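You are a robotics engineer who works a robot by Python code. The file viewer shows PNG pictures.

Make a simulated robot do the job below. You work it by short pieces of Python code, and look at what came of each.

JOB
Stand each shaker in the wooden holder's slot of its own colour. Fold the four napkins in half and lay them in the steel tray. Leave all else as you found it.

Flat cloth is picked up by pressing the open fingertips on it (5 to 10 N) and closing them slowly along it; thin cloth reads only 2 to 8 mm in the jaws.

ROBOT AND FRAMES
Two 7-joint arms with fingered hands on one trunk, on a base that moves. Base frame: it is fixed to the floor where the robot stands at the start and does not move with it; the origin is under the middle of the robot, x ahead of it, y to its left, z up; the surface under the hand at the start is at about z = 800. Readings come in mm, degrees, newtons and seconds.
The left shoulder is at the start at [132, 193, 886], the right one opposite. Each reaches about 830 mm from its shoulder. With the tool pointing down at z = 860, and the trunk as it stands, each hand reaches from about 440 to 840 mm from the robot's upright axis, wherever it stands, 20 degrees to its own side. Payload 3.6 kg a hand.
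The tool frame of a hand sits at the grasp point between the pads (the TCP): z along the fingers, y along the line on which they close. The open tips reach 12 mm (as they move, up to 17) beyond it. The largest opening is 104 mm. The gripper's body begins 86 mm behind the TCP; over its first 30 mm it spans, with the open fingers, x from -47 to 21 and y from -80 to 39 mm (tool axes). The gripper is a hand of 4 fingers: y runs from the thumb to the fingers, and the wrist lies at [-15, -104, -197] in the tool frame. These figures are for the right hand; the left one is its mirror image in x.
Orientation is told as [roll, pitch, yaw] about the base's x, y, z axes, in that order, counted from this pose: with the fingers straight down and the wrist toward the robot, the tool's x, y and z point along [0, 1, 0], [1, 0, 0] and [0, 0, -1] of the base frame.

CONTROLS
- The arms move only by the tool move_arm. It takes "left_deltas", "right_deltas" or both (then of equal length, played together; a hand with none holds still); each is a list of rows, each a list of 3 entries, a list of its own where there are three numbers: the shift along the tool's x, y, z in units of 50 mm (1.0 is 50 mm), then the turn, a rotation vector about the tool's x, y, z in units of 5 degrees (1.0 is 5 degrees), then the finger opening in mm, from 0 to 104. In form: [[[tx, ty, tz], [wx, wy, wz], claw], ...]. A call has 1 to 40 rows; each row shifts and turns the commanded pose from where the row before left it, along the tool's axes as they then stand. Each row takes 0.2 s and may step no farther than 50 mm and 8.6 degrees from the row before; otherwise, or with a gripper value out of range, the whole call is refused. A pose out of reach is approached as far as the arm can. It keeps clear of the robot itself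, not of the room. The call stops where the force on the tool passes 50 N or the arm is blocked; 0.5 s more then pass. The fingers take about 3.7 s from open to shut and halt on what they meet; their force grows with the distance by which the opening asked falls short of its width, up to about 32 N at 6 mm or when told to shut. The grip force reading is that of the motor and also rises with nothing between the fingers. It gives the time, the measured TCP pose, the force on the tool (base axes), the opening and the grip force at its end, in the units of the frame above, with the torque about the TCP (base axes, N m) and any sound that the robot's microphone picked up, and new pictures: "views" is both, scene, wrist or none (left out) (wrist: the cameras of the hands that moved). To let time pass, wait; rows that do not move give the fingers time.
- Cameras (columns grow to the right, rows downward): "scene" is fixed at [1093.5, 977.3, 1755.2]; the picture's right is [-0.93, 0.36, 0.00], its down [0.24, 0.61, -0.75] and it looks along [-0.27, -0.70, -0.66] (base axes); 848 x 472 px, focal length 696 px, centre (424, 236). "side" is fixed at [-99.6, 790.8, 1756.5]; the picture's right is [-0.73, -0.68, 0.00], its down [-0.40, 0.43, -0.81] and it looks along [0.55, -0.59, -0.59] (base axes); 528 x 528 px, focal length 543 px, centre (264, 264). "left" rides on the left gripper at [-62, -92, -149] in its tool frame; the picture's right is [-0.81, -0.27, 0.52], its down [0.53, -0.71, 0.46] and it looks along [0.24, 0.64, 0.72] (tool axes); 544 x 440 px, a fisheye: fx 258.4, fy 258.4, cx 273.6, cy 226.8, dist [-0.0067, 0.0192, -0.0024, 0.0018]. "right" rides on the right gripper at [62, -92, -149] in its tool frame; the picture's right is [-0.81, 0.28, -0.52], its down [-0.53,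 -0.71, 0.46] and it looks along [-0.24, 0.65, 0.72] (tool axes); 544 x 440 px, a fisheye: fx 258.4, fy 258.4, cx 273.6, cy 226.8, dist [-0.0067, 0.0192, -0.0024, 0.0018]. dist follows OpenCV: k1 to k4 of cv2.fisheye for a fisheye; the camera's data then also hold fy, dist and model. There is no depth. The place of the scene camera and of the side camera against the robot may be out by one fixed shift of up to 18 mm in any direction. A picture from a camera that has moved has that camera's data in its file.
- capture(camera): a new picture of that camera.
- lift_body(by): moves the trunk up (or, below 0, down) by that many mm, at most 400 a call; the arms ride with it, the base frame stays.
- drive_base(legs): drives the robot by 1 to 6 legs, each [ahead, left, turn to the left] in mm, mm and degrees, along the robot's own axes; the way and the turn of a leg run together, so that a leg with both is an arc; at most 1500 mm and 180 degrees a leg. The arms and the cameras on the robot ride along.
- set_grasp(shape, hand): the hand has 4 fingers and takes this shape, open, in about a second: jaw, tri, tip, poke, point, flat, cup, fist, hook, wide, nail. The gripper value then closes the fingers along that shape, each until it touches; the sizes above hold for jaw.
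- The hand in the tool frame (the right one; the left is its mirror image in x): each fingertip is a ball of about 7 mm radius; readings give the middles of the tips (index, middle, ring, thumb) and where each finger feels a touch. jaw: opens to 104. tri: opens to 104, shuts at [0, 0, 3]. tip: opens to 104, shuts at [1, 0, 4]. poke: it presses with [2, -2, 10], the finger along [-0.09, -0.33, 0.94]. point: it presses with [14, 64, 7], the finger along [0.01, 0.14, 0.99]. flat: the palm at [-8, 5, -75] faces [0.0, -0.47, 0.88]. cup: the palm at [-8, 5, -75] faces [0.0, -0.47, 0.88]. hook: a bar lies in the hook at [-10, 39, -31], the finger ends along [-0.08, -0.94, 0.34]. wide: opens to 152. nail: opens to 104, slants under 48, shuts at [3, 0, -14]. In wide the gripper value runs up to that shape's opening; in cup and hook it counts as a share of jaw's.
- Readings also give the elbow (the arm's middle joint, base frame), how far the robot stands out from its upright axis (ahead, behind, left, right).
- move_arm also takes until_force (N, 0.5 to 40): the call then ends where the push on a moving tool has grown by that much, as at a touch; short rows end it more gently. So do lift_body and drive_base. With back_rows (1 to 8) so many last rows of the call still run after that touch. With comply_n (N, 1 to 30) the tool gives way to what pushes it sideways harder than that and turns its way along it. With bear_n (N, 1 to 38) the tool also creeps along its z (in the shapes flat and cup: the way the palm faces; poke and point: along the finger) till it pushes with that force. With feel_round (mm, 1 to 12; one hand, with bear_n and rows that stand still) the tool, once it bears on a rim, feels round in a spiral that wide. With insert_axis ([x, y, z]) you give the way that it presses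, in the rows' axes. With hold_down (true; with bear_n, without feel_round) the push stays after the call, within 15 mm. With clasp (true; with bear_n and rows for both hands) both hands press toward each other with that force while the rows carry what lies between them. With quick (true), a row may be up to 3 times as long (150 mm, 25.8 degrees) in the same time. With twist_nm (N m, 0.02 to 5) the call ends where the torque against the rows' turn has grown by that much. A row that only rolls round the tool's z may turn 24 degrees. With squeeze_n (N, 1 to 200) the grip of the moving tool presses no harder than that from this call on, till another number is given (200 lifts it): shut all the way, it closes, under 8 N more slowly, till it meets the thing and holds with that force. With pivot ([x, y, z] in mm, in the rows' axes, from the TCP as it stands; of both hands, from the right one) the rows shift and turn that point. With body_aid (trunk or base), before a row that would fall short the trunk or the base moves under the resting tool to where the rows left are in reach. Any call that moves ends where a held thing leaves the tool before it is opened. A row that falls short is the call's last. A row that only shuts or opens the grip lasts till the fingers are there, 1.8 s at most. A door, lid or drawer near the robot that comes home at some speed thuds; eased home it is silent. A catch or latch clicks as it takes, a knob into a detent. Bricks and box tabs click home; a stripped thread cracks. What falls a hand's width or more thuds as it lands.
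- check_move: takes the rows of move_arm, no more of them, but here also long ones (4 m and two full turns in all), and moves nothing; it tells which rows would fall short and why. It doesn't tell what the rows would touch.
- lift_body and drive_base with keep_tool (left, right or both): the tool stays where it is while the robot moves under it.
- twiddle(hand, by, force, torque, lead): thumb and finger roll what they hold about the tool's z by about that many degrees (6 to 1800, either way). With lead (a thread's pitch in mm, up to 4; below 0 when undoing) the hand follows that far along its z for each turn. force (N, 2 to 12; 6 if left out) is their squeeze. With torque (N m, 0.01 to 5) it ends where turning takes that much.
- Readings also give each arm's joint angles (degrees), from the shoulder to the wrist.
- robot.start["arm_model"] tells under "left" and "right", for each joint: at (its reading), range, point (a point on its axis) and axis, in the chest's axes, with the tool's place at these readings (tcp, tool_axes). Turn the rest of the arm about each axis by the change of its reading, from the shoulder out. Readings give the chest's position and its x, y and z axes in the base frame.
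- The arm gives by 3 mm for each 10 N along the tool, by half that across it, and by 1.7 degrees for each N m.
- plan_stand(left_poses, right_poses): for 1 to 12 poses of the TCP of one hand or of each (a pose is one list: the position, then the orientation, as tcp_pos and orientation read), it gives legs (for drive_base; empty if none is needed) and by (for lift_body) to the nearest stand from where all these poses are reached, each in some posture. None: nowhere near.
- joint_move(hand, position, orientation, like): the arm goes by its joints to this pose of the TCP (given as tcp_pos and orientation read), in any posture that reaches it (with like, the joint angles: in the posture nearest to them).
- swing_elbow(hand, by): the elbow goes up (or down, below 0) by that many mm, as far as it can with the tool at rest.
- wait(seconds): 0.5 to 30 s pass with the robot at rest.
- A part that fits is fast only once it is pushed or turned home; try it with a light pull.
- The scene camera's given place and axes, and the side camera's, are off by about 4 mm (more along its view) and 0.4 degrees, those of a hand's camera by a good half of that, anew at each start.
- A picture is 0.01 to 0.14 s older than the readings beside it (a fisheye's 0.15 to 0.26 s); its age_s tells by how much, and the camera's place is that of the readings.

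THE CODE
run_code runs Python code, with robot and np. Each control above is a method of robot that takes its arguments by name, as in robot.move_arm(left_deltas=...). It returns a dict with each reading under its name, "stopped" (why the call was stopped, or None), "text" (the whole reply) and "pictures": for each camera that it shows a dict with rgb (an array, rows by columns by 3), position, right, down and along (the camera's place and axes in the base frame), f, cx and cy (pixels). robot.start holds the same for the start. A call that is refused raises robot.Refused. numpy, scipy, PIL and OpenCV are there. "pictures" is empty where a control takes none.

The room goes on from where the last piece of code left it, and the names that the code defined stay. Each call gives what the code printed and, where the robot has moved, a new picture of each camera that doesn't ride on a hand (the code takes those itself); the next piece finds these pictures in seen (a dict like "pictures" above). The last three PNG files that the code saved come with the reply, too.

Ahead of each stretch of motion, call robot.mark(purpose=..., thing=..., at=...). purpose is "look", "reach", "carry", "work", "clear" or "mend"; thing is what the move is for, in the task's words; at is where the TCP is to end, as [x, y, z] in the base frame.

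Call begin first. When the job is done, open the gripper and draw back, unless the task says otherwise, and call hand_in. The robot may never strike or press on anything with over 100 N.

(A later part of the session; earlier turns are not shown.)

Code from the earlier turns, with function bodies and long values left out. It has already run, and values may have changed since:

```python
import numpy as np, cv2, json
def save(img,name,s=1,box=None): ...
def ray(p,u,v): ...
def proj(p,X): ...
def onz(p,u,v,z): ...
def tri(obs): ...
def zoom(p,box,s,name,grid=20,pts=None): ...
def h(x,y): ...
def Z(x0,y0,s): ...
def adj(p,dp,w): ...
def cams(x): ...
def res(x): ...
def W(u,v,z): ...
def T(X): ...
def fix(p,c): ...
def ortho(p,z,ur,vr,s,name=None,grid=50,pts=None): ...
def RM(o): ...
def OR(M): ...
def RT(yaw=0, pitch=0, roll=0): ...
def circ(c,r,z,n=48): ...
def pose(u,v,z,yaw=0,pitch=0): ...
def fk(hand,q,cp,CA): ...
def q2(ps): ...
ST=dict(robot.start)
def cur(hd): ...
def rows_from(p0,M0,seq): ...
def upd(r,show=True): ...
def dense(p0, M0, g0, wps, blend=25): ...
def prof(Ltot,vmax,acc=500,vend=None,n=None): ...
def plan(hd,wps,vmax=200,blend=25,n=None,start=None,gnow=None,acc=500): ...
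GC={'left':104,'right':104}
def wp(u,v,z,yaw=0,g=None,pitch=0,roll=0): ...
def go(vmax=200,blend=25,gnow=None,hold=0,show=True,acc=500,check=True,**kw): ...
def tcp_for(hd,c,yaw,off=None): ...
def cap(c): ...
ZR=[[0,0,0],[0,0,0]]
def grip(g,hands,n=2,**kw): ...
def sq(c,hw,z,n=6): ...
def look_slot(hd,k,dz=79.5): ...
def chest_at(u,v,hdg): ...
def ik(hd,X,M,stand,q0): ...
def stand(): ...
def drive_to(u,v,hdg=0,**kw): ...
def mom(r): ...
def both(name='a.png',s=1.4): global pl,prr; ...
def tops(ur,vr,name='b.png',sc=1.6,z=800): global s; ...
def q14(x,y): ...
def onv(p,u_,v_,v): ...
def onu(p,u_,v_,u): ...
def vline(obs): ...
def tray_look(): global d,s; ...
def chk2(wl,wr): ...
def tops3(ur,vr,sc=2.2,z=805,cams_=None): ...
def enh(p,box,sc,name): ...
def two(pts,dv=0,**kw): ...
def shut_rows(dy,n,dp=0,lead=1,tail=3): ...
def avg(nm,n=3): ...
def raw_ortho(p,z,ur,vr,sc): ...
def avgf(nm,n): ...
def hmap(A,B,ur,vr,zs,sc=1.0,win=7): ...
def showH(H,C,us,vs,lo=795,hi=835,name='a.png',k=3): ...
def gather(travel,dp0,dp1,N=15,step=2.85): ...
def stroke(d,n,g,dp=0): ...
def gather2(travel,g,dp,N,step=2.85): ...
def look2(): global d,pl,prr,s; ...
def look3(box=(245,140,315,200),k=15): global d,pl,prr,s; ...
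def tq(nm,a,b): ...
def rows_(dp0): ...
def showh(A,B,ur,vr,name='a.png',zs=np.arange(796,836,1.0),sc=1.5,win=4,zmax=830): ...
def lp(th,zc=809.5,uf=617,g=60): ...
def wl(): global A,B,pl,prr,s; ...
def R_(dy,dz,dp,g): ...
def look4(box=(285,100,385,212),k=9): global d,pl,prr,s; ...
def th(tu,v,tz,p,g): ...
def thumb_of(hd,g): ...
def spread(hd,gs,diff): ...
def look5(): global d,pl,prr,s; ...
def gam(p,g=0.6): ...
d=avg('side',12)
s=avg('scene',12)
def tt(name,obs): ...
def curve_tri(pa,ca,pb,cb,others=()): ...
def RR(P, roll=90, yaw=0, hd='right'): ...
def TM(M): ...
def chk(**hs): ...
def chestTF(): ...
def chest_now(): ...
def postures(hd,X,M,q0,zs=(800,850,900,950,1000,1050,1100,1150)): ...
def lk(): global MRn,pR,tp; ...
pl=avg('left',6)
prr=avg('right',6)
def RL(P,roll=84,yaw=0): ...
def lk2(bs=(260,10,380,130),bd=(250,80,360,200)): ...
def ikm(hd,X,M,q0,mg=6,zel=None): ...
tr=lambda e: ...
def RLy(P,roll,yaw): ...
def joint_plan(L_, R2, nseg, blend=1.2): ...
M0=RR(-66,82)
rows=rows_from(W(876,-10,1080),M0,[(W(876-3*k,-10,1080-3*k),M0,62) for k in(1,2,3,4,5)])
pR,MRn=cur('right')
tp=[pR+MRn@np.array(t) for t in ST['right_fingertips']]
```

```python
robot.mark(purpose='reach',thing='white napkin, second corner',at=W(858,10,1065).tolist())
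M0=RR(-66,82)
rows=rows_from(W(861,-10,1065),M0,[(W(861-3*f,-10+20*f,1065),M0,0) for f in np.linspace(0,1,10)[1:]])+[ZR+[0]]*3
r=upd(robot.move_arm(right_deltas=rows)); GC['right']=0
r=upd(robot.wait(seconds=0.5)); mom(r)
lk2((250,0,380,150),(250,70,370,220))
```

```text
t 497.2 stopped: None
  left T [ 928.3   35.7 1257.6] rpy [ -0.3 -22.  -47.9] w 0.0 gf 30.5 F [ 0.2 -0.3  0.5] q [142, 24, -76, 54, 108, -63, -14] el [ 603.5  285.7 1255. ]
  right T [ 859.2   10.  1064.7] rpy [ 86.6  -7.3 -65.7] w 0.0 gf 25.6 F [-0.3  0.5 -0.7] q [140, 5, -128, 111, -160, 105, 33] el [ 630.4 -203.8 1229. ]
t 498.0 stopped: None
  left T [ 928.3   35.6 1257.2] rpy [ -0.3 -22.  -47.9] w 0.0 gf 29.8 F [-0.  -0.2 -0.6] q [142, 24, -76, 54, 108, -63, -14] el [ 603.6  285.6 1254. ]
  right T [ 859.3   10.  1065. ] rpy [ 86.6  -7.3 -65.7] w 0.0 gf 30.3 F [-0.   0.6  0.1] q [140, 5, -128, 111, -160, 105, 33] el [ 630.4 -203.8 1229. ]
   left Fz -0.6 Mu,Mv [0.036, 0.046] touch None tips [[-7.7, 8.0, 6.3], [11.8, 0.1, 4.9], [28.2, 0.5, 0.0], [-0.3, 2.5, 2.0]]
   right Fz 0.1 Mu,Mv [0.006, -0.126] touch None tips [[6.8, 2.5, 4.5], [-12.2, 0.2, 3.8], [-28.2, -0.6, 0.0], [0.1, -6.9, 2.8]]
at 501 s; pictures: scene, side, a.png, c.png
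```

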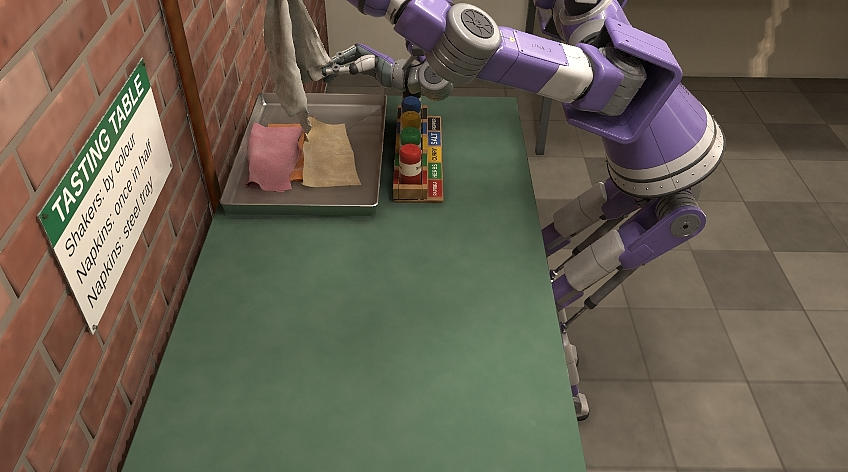

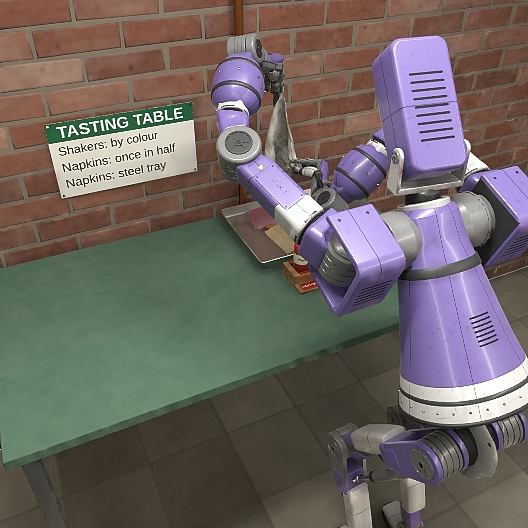

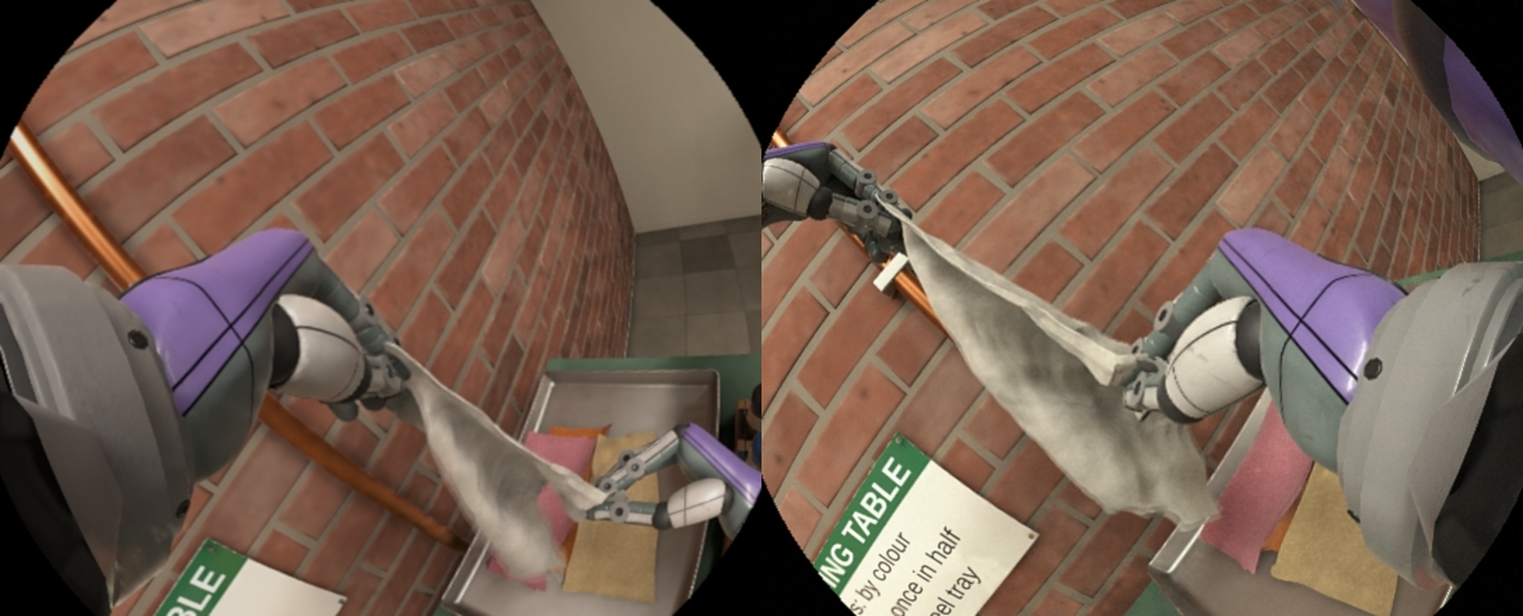

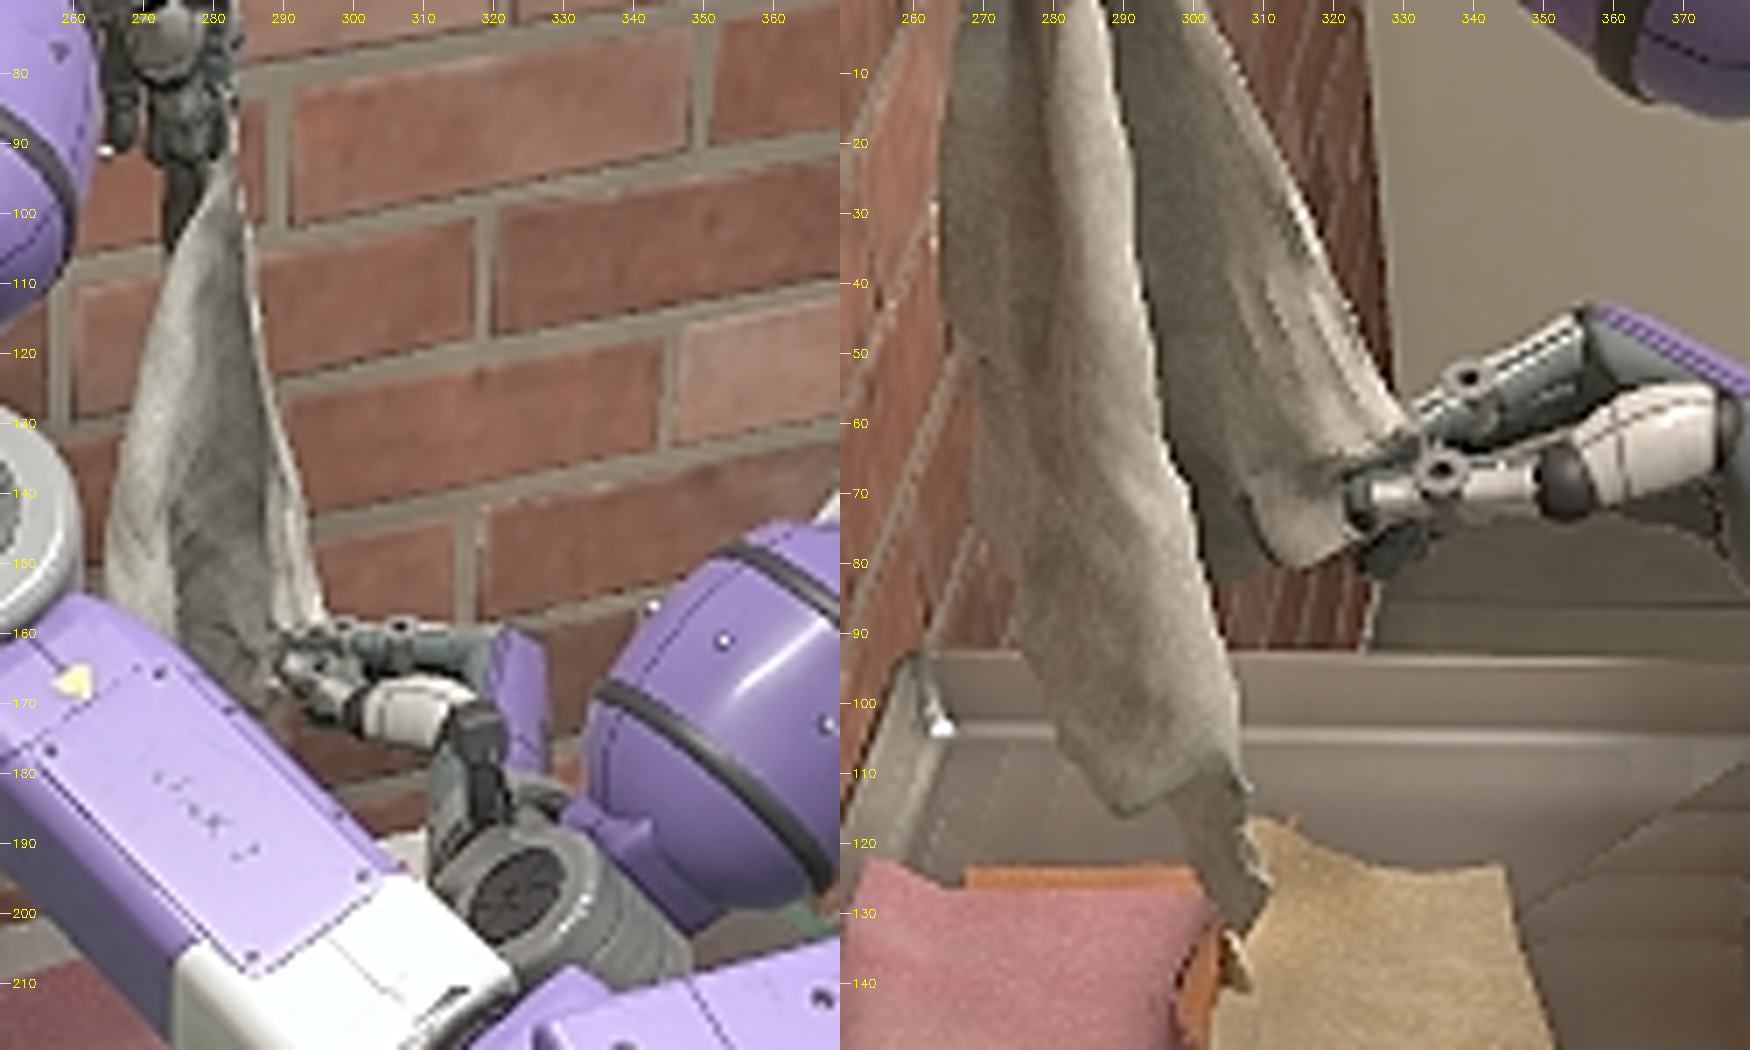

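```python
L_=[(W(908,58,1240),RLy(-21,5,-36),0),(W(885,80,1200),RLy(-19,10,-22),0),(W(865,89,1155),RLy(-17,15,-10),0),(W(850,92,1112),RLy(-15,20,0),0)]
R2=[(W(860,-37,1062),RR(-54,68),0),(W(860,-88,1080),RR(-40,50),0),(W(855,-111,1095),RR(-27,34),0),(W(850,-118,1112),RR(-15,20),0)]
args,seqs=joint_plan(L_,R2,(4,5,4,4))
print(np.round([np.linalg.norm(a[0]-b[0]) for a,b in zip(seqs['left'],seqs['right'])]))
for hd in('left','right'): print(hd,max(np.linalg.norm(r_[0]) for r_ in args[hd+'_deltas'])*50,max(np.linalg.norm(r_[1]) for r_ in args[hd+'_deltas'])*5)
c=robot.check_move(**args); print(c['text'][:200])
assert 'every row is in reach' in c['text']
robot.mark(purpose='carry',thing='white napkin, hung open from two corners',at=W(850,92,1112).tolist())
r=upd(robot.move_arm(**args))
r=upd(robot.wait(seconds=2))
lk2((250,20,380,190),(250,100,380,270))
```

```text
[206. 205. 206. 207. 208. 208. 208. 208. 208. 208. 209. 209. 209. 209.
 209. 210. 210.]
left 15.15629604568247 3.881862517288916
right 13.974751290788308 6.248043213250149
right hand would fall short: row 5, 6, 7, 8, 9, 10 (row 5: joint 3, 5 at its end (1 is at the shoulder); short by 8.0 mm and 3.0 degrees; another posture of the arm reaches the last pose; with body_ai
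Traceback (most recent call last):
  File "code226", line 7, in <module>
    assert 'every row is in reach' in c['text']
           ^^^^^^^^^^^^^^^^^^^^^^^^^^^^^^^^^^^^
AssertionError
at 501 s; pictures: scene, side
```

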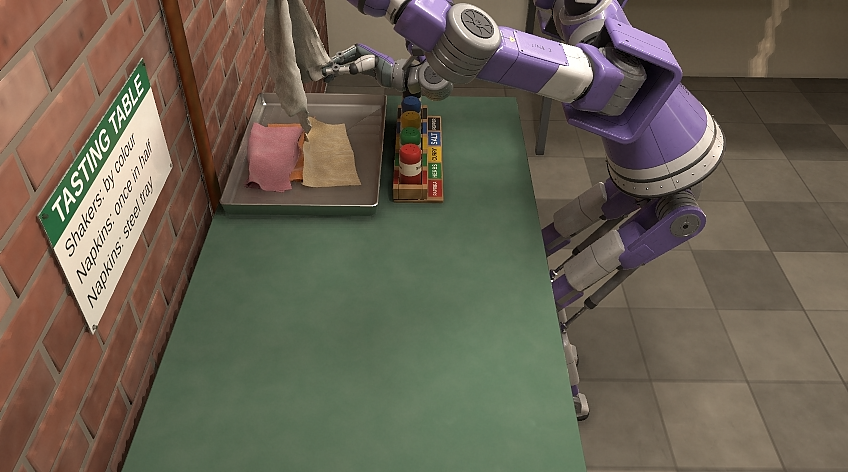

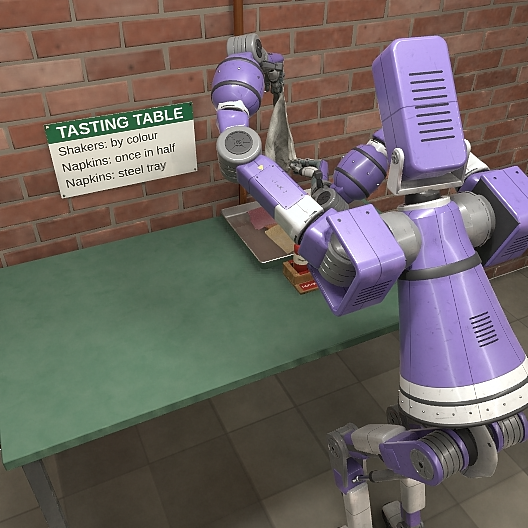

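```python
def trial(L_,R2,ns):
    args,seqs=joint_plan(L_,R2,ns)
    dd=[np.linalg.norm(a[0]-b[0]) for a,b in zip(seqs['left'],seqs['right'])]
    mr=max(np.linalg.norm(r_[1])*5 for hd in('left','right') for r_ in args[hd+'_deltas'])
    if mr>8.5: print('too fast',mr); return args,False
    t=robot.check_move(**args)['text'].split('\n')[0]; print(round(min(dd)),round(max(dd)),round(mr,1),t[:170]); return args,'every row' in t
L_=[(W(908,58,1258),RLy(-21,5,-36),0),(W(885,80,1230),RLy(-19,10,-22),0),(W(865,89,1180),RLy(-17,15,-10),0),(W(850,92,1120),RLy(-15,18,0),0)]
for Rs in ([(-60,60),(-48,38),(-31,24),(-15,18)],[(-62,58),(-52,32),(-34,20),(-15,18)]):
    R2=[(W(860,-37,1080),RR(*Rs[0]),0),(W(860,-88,1110),RR(*Rs[1]),0),(W(855,-111,1120),RR(*Rs[2]),0),(W(850,-118,1120),RR(*Rs[3]),0)]
    args,ok=trial(L_,R2,(5,5,4,4))
    if ok: break
for (u,z,P) in((850,1120,-15),(840,1050,-15),(940,930,-10),(832,835,-18)):
  for ro in(10,18,25):
    e,q,el,wr=ikm('right',W(u,-120,z),RR(P,ro),ST['right_joint angles'],mg=3)
    e2,q2,el2,wr2=ikm('left',W(u,92,z),RLy(P,ro,0),ST['left_joint angles'],mg=3)
    print(u,z,ro,round(e,1),np.round(q).astype(int).tolist(),el,'|',round(e2,1),np.round(q2).astype(int).tolist(),el2)
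```

```text
206 210 6.8 right hand would fall short: row 8, 9, 11 (row 8: joint 3, 5 at its end (1 is at the shoulder); short by 9.0 mm and 3.0 degrees; another posture of the arm reaches the la
206 210 6.8 right hand would fall short: row 9, 12 (row 9: joint 3, 5 at its end (1 is at the shoulder); short by 15.0 mm and 7.0 degrees; another posture of the arm reaches the last
850 1120 10 0.0 [161, 43, -115, 109, -109, 56, -100] [ 525. -395. 1289.] | 0.0 [132, 44, -78, 109, 60, -78, 72] [ 569.  380. 1193.]
850 1120 18 0.0 [161, 47, -116, 110, -109, 50, -96] [ 516. -410. 1280.] | 0.0 [129, 47, -76, 110, 61, -72, 75] [ 560.  394. 1180.]
850 1120 25 0.0 [161, 49, -118, 111, -109, 45, -93] [ 509. -421. 1272.] | 0.0 [127, 50, -74, 111, 62, -67, 78] [ 550.  406. 1169.]
840 1050 10 0.0 [167, 38, -135, 116, -121, 45, -80] [ 523. -377. 1312.] | 0.0 [121, 47, -77, 116, 50, -76, 76] [ 567.  390. 1147.]
840 1050 18 0.0 [167, 42, -136, 117, -125, 39, -75] [ 515. -393. 1303.] | 0.0 [115, 50, -72, 117, 50, -72, 78] [ 555.  403. 1128.]
840 1050 25 0.0 [167, 44, -138, 118, -129, 33, -68] [ 509. -405. 1295.] | 0.0 [115, 53, -73, 118, 51, -64, 82] [ 542.  416. 1127.]
940 930 10 0.0 [148, 22, -144, 87, -121, 25, -81] [ 602. -304. 1256.] | 0.0 [109, 35, -79, 87, 46, -59, 64] [ 598.  341. 1088.]
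940 930 18 0.0 [147, 26, -144, 87, -126, 18, -74] [ 598. -322. 1248.] | 0.0 [106, 38, -76, 87, 49, -53, 65] [ 588.  353. 1078.]
940 930 25 0.0 [146, 28, -144, 87, -134, 13, -63] [ 595. -335. 1240.] | 0.0 [104, 40, -75, 87, 52, -47, 65] [ 579.  363. 1071.]
832 835 10 16.9 [112, 46, -106, 113, -161, 58, -79] [ 563. -406. 1095.] | 0.0 [81, 45, -71, 114, 11, -65, 81] [524. 383. 992.]
832 835 18 14.7 [63, 42, -46, 113, -161, 58, -115] [ 480. -395.  942.] | 0.0 [79, 47, -70, 114, 11, -57, 86] [512. 395. 993.]
832 835 25 3.7 [46, 27, -22, 113, -161, 58, -135] [ 433. -331.  872.] | 0.0 [75, 49, -66, 113, 12, -50, 90] [498. 402. 987.]
at 501 s; pictures: scene, side
```

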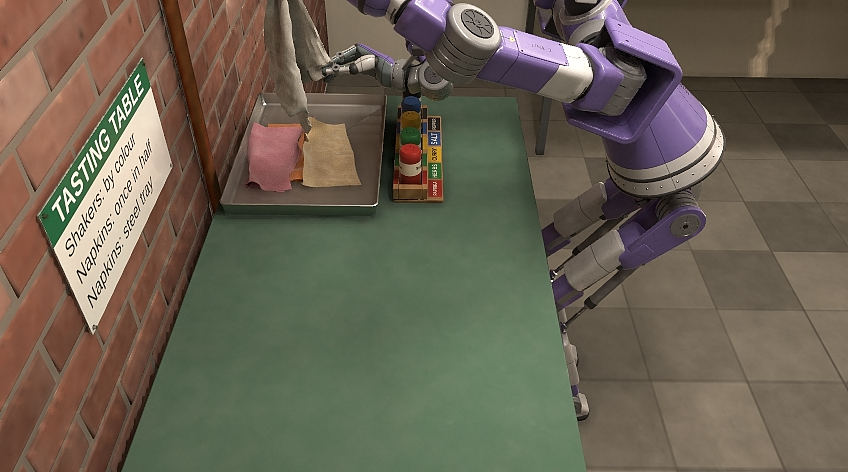

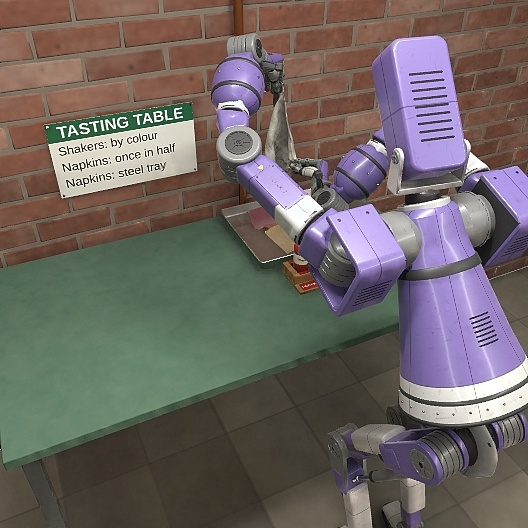

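```python
L_=[(W(908,58,1272),RLy(-21,5,-36),0),(W(885,80,1275),RLy(-19,10,-22),0),(W(865,89,1258),RLy(-17,14,-10),0),(W(850,92,1230),RLy(-15,16,0),0)]
for Rs in ([(-58,64),(-45,45),(-30,28),(-15,16)],[(-54,68),(-38,52),(-24,34),(-15,16)]):
    R2=[(W(860,-37,1094),RR(*Rs[0]),0),(W(860,-88,1155),RR(*Rs[1]),0),(W(855,-111,1198),RR(*Rs[2]),0),(W(850,-118,1230),RR(*Rs[3]),0)]
    args,ok=trial(L_,R2,(5,5,4,4))
    if ok: break
assert ok
robot.mark(purpose='carry',thing='white napkin, hung open from two corners',at=W(850,92,1120).tolist())
r=upd(robot.move_arm(**args))
assert r['stopped'] is None
r=upd(robot.lift_body(by=-110))
r=upd(robot.wait(seconds=1.5))
lk2((250,20,380,190),(250,100,380,270))
```

```text
206 210 6.9 right hand would fall short: row 8, 9, 10 (row 8: joint 1, 3, 5 at its end (1 is at the shoulder); short by 10.0 mm and 3.0 degrees; another posture of the arm reaches th
206 210 7.0 right hand would fall short: row 7, 8, 9, 10, 11 (row 7: joint 3, 5 at its end (1 is at the shoulder); short by 19.0 mm and 5.0 degrees; another posture of the arm reache
Traceback (most recent call last):
  File "code228", line 6, in <module>
    assert ok
           ^^
AssertionError
at 501 s; pictures: scene, side
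```

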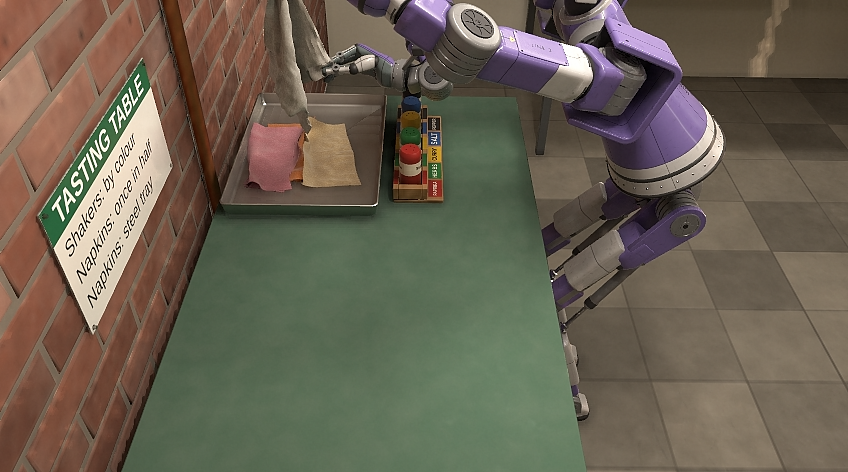

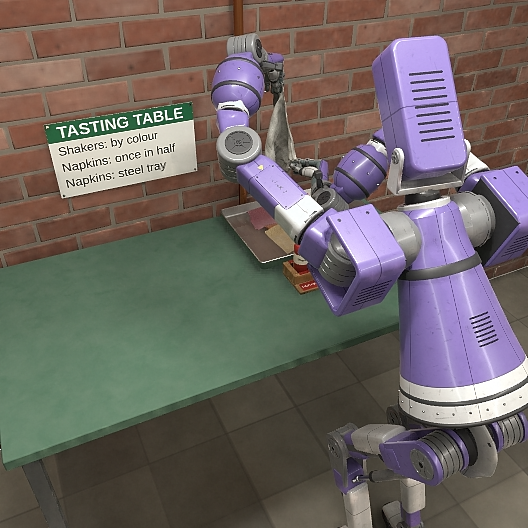

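```python
for Rs in ([(-64,56,0),(-58,28,-6),(-38,15,-3),(-15,14,0)],[(-66,54,0),(-62,22,-10),(-40,10,-5),(-15,12,0)]):
    R2=[(W(860,-37,1094),RR(*Rs[0]),0),(W(860,-88,1155),RR(*Rs[1]),0),(W(855,-111,1198),RR(*Rs[2]),0),(W(850,-118,1230),RR(*Rs[3]),0)]
    args,ok=trial(L_,R2,(5,5,4,5))
    if ok: break
assert ok
robot.mark(purpose='carry',thing='white napkin, hung open from two corners',at=W(850,92,1120).tolist())
r=upd(robot.move_arm(**args))
assert r['stopped'] is None
r=upd(robot.lift_body(by=-110))
r=upd(robot.wait(seconds=1.5))
lk2((250,20,380,190),(250,100,380,270))
```

```text
206 210 7.8 every row is in reach
t 505.1 stopped: None
  left T [ 850.3   92.9 1230.2] rpy [-16.3 -14.7   4.1] w 0.0 gf 29.8 F [ 0.4 -0.4  0.6] q [151, 42, -86, 97, 78, -73, 67] el [ 546.9  370.9 1268. ]
  right T [ 848.5 -118.  1229.4] rpy [ 14.4 -14.7  -3.9] w 0.0 gf 30.3 F [-0.3  0.4 -0.4] q [161, 42, -99, 97, -97, 67, -113] el [ 525.  -388.4 1297. ]
t 507.4 stopped: None
  left T [ 849.3   92.8 1121.2] rpy [-16.3 -14.8   3.8] w 0.0 gf 30.4 F [ 0.6 -0.3  0.6] q [128, 33, -44, 102, 58, -99, 59] el [ 620.1  337.  1064. ]
  right T [ 847.4 -118.  1121. ] rpy [ 14.5 -15.   -3.9] w 0.0 gf 30.1 F [-0.1  0.4 -0.3] q [144, 42, -67, 102, -110, 86, -115] el [ 582.4 -389.8 1121. ]
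t 509.2 stopped: None
  left T [ 850.4   93.  1120.5] rpy [-16.3 -14.7   3.8] w 0.0 gf 29.5 F [ 0.1 -0.5  0.7] q [128, 33, -44, 102, 58, -99, 59] el [ 620.1  337.  1064. ]
  right T [ 848.9 -118.2 1119.4] rpy [ 14.5 -14.9  -4. ] w 0.0 gf 29.8 F [ 0.   0.2 -0.2] q [144, 42, -67, 102, -111, 86, -115] el [ 582.4 -389.8 1121. ]
at 514 s; pictures: scene, side, a.png, c.png
```

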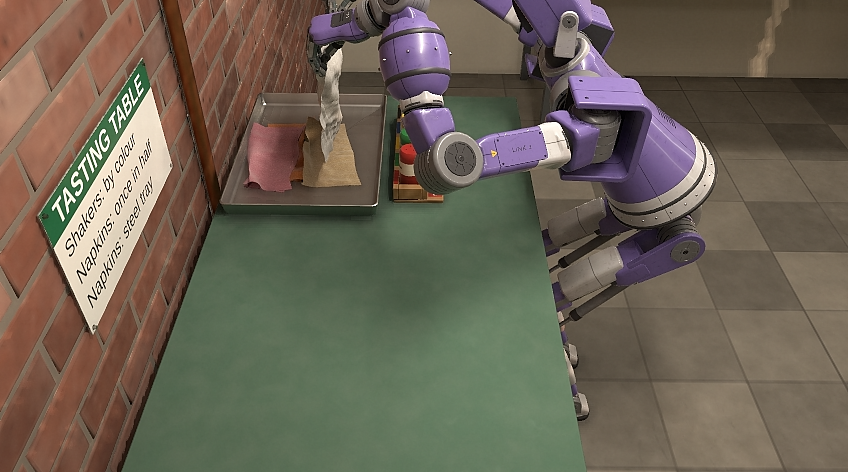

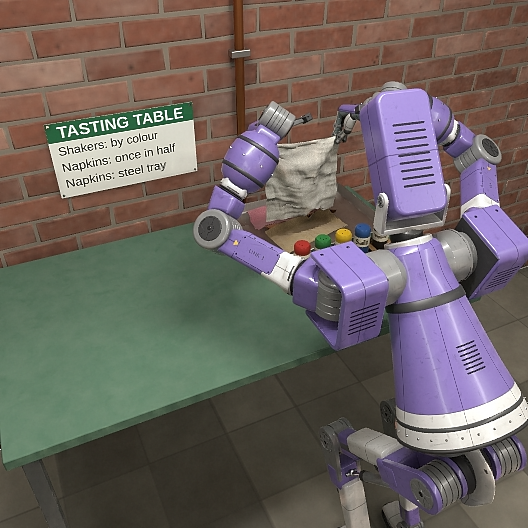

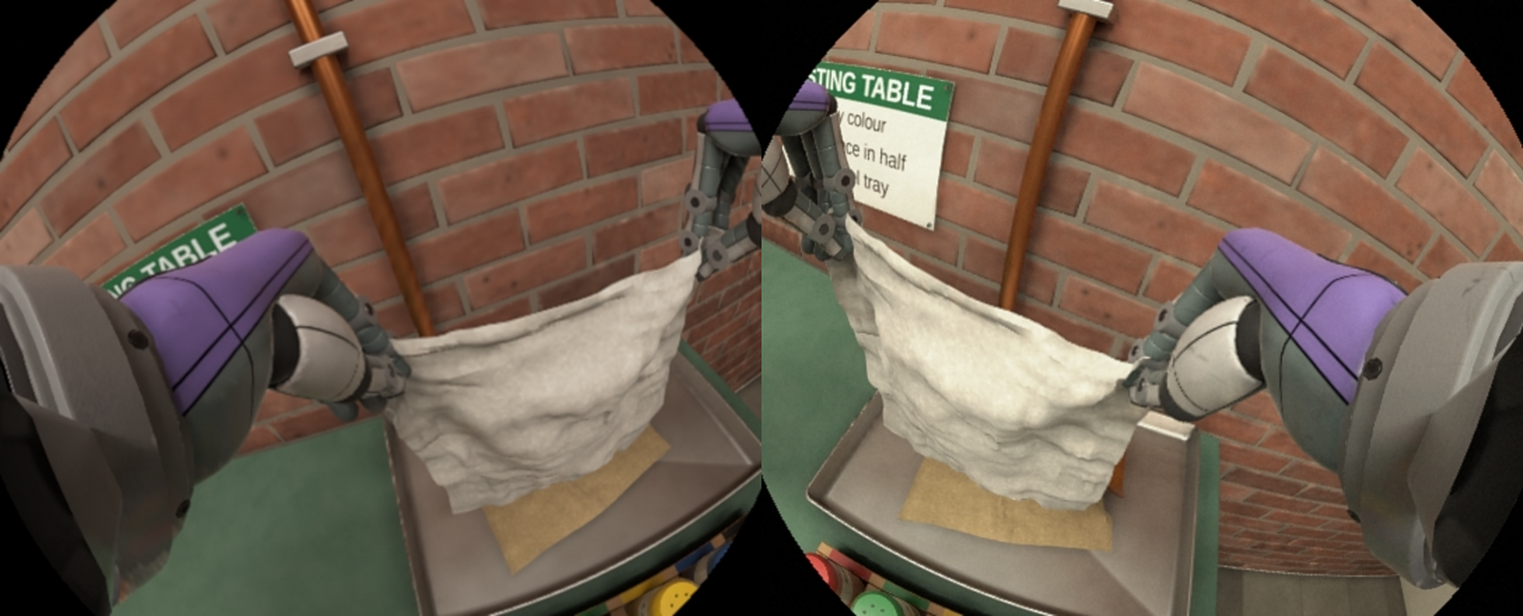

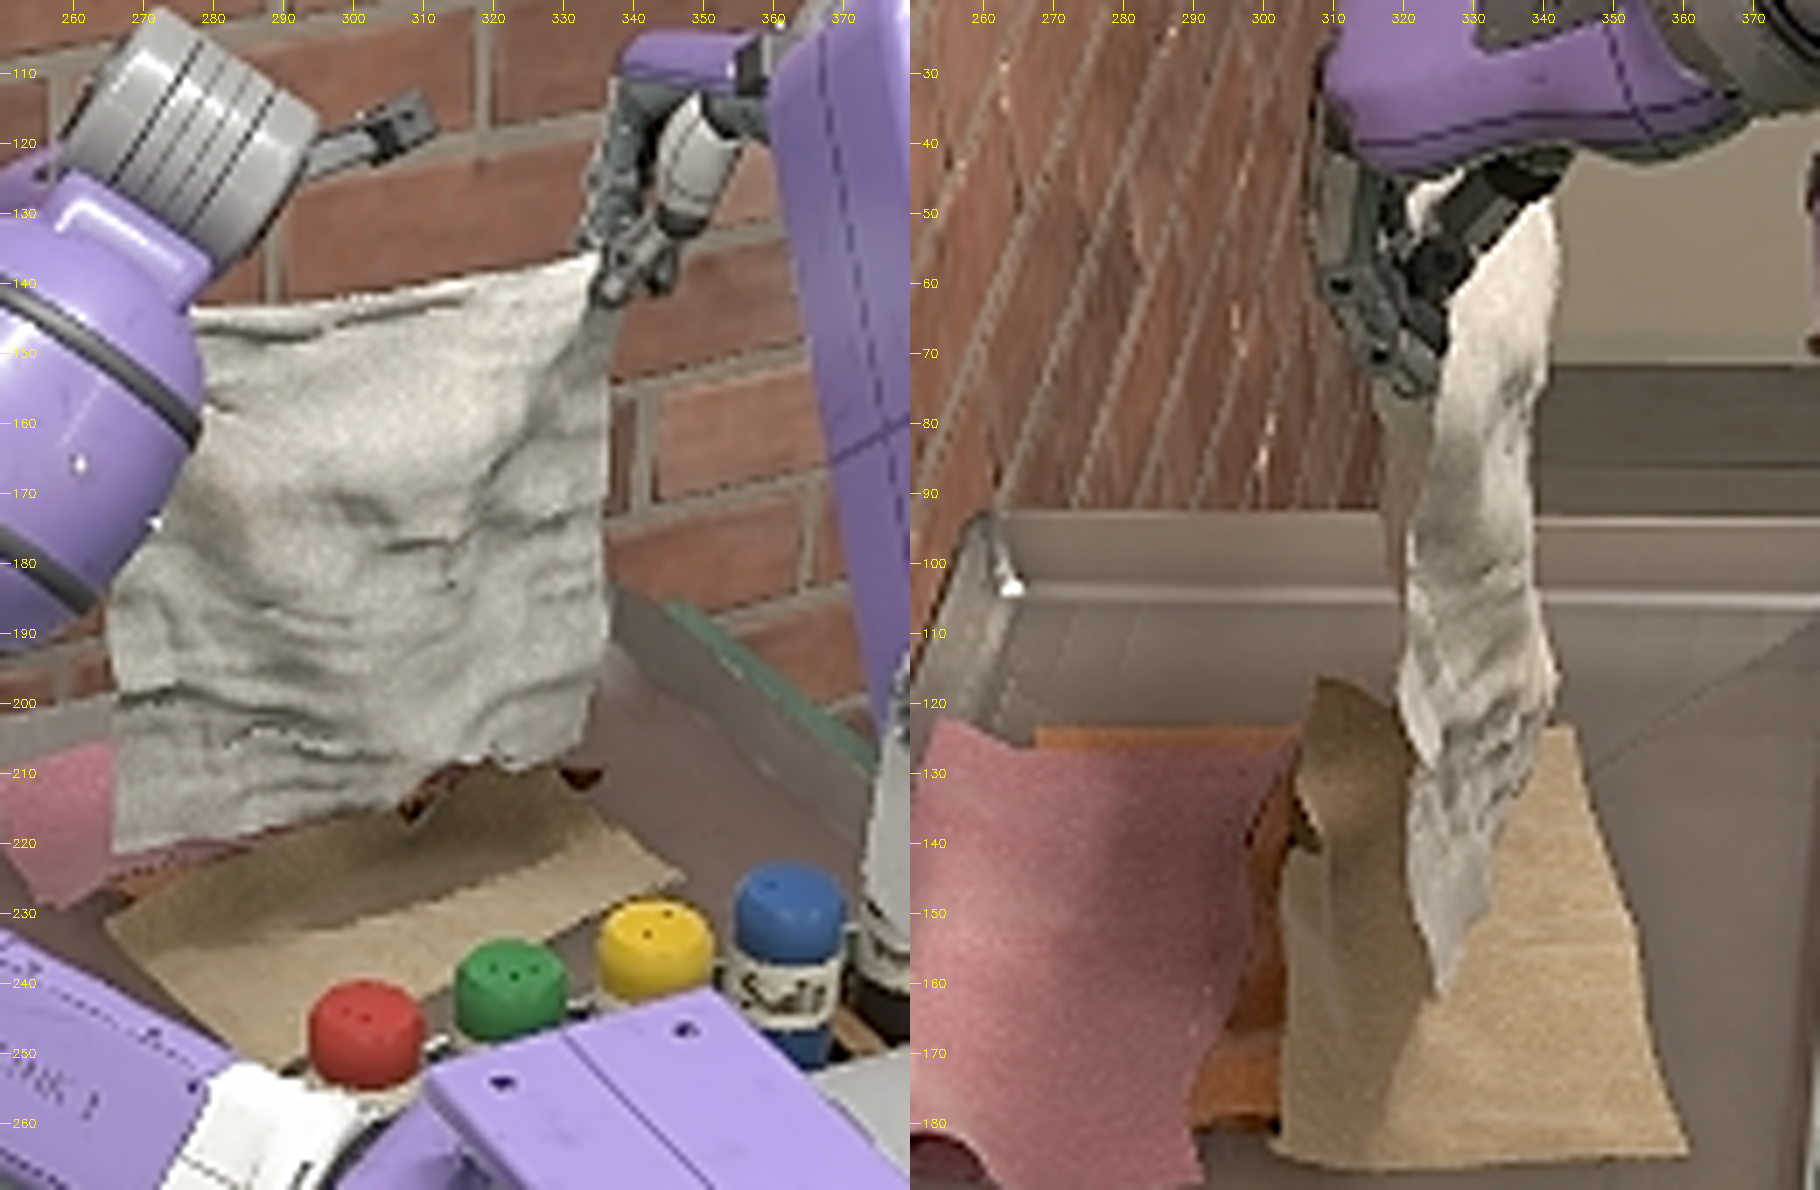

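```python
zoom(gam(pl,.9),(260,160,520,420),4,'a.png',20)
zoom(gam(prr,.9),(40,140,300,400),4,'b.png',20)
BLc=tt('BL',[(d,265.8,221.5),(s,325.5,162),(pl,324,366)])
print(proj(prr,BLc))
BRc=tt('BR',[(d,332,207),(prr,243,357)]); print(proj(s,BRc),proj(pl,BRc))
```

```text
BL [870.5  97.5 888.2] [[0.5, -0.2], [0.3, 0.7], [-0.6, -0.5]]
[ 87.  302.4]
BR [ 908.5 -159.9  851.2] [[0.7, 0.3], [-0.7, -1.3]]
[323.  113.1] [457. 294.]
at 514 s; pictures: a.png, b.png
```

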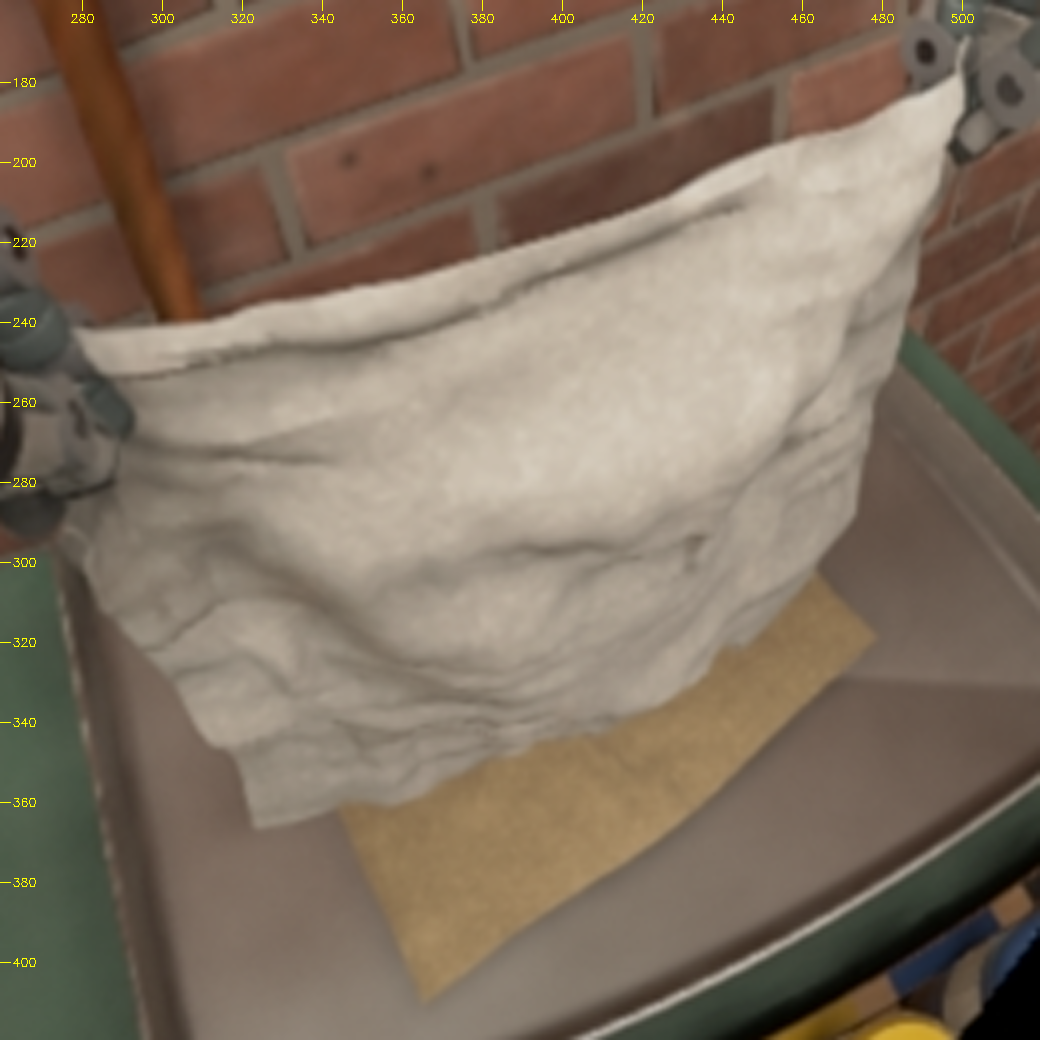

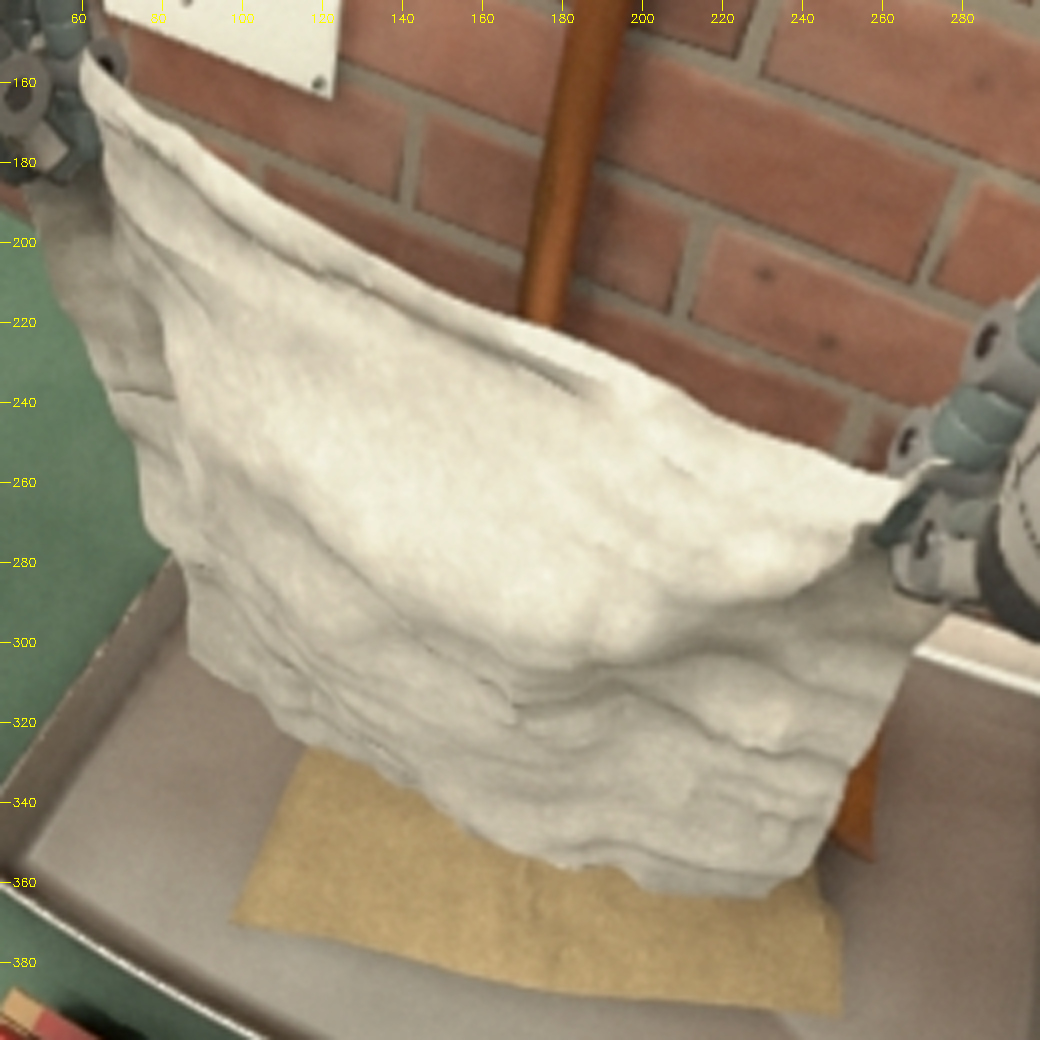

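```python
zoom(gam(d,.8),(290,180,350,225),16,'a.png',5)
zoom(gam(s,.8),(305,95,355,170),13,'b.png',5)
for o in ([(pl,474,290),(prr,243,357)],[(pl,474,290),(prr,232,364)],[(pl,463,303),(prr,232,364)],[(pl,463,303),(prr,243,357)],[(pl,447,320),(prr,200,362)],[(pl,435,328),(prr,181,357)],[(pl,420,338),(prr,165,351)],[(pl,362,360),(prr,112,323)]):
    X=tt('',o); print('    ',np.round(proj(d,X),1),np.round(proj(s,X),1))
```

```text
[ 870.4 -148.   922.3] [[-0.7, -1.6], [-0.6, 1.8]]
     [337.5 193.9] [336.2  89.7]
 [ 854.2 -133.2  942.3] [[1.3, 2.6], [0.9, -3.1]]
     [336.7 191.5] [342.   85.4]
 [ 875.3 -142.2  880.9] [[-0.1, -0.1], [-0.0, 0.1]]
     [334.1 205.2] [335.1 106.4]
 [ 893.8 -158.4  858. ] [[-1.4, -4.8], [-2.2, 4.7]]
     [334.8 207.6] [328.8 111.1]
 [857.3 -95.9 894. ] [[0.1, 0.3], [0.2, -0.3]]
     [324.6 207.4] [340.5 112. ]
 [851.  -69.2 903.4] [[0.2, 0.5], [0.2, -0.6]]
     [318.3 207.6] [341.9 114.7]
 [851.9 -45.1 895.6] [[-0.2, -0.3], [-0.1, 0.4]]
     [311.1 211.4] [340.7 123.3]
 [857.7  42.9 892.2] [[-0.2, -0.5], [-0.2, 0.5]]
     [284.5 218. ] [334.4 146.6]
at 514 s; pictures: a.png, b.png
```

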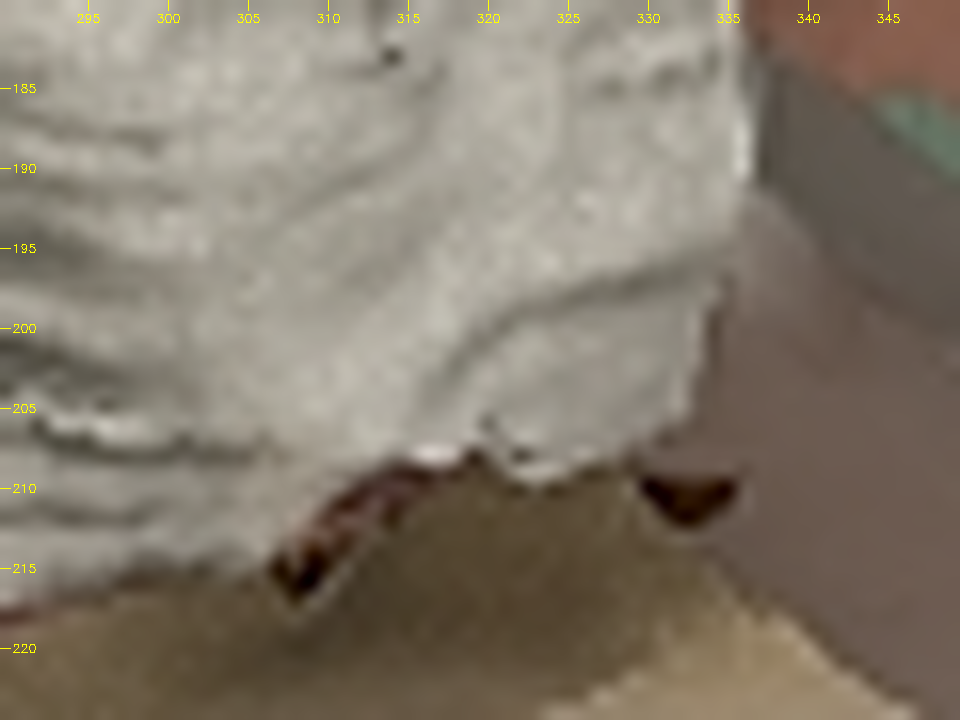

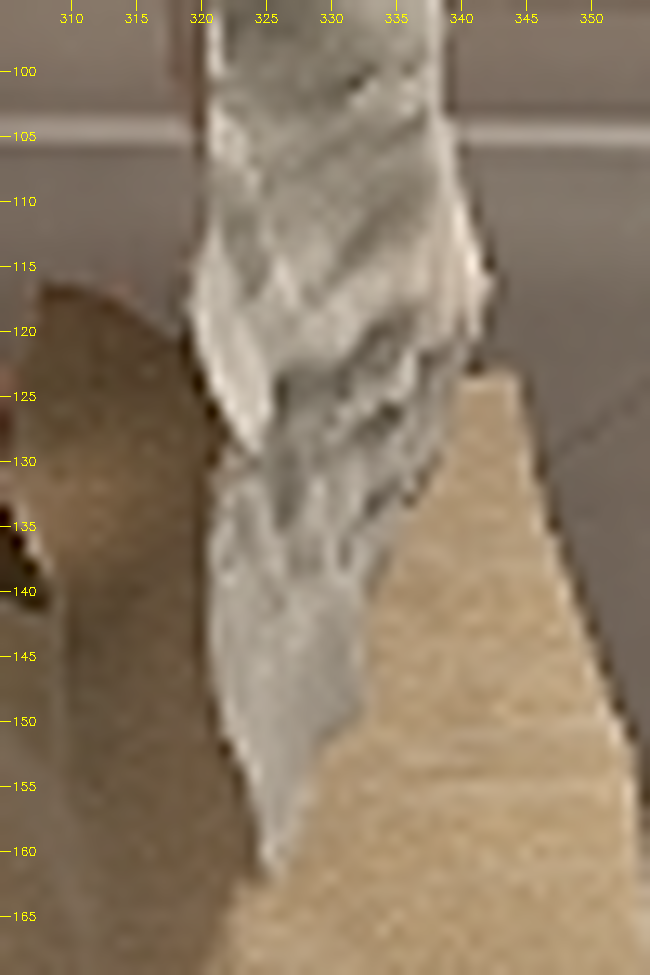

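```python
def hw(u,z,P,g=0,vL=94,vR=-119,du=0,dz=0,ro=(16,14)):
    return (W(u-du/2,vL,z-dz/2),RLy(P,ro[0],0),g),(W(u+du/2,vR,z+dz/2),RR(P,ro[1]),g)
def go2(pts,**kw):
    return go(left=[p[0] for p in pts],right=[p[1] for p in pts],**kw)
pts=[hw(915,1098,-10),hw(942,1072,-6),hw(928,1052,-4),hw(878,1014,-2)]
c=chk(left=[p[0] for p in pts+[hw(790,928,5),hw(905,838,28)]],right=[p[1] for p in pts+[hw(790,928,5),hw(905,838,28)]])
assert 'every row' in c['text']
robot.mark(purpose='work',thing='white napkin: lay its lower half in the tray',at=W(878,94,1014).tolist())
r=go2(pts,vmax=70,blend=20,acc=200)
r=upd(robot.wait(seconds=1),False)
lk2((260,70,380,210),(250,140,370,280))
```

```text
14 every row is in reach
left fingertips at the last pose, as now bent (base frame): [[878.0, -251.0, 831.0], [877.0, -229.0, 832.0], [887.0, -215.0, 830.0], [877.0, -242.0, 836.0]]
right fingertips at the last pose, as now bent (base frame): [[802.0, -430.0, 835.0], [795.0, -447.0, 830.0], [789.0, -463.0, 831.0], [795.0, -438.0, 837.0]]
t 517.1 stopped: None
  left T [ 877.4   93.6 1013.7] rpy [-16.2  -2.1   0.8] w 0.0 gf 30.0 F [ 0.3 -0.6  0.4] q [118, 33, -47, 95, 60, -94, 54] el [ 621.4  336.5 1015. ]
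  right T [ 876.8 -118.9 1013.8] rpy [14.  -1.8 -0.8] w 0.0 gf 30.1 F [-0.2  0.5 -0.2] q [134, 41, -70, 95, -107, 82, -121] el [ 599.1 -383.3 1077. ]
at 518 s; pictures: scene, side, a.png, c.png
```

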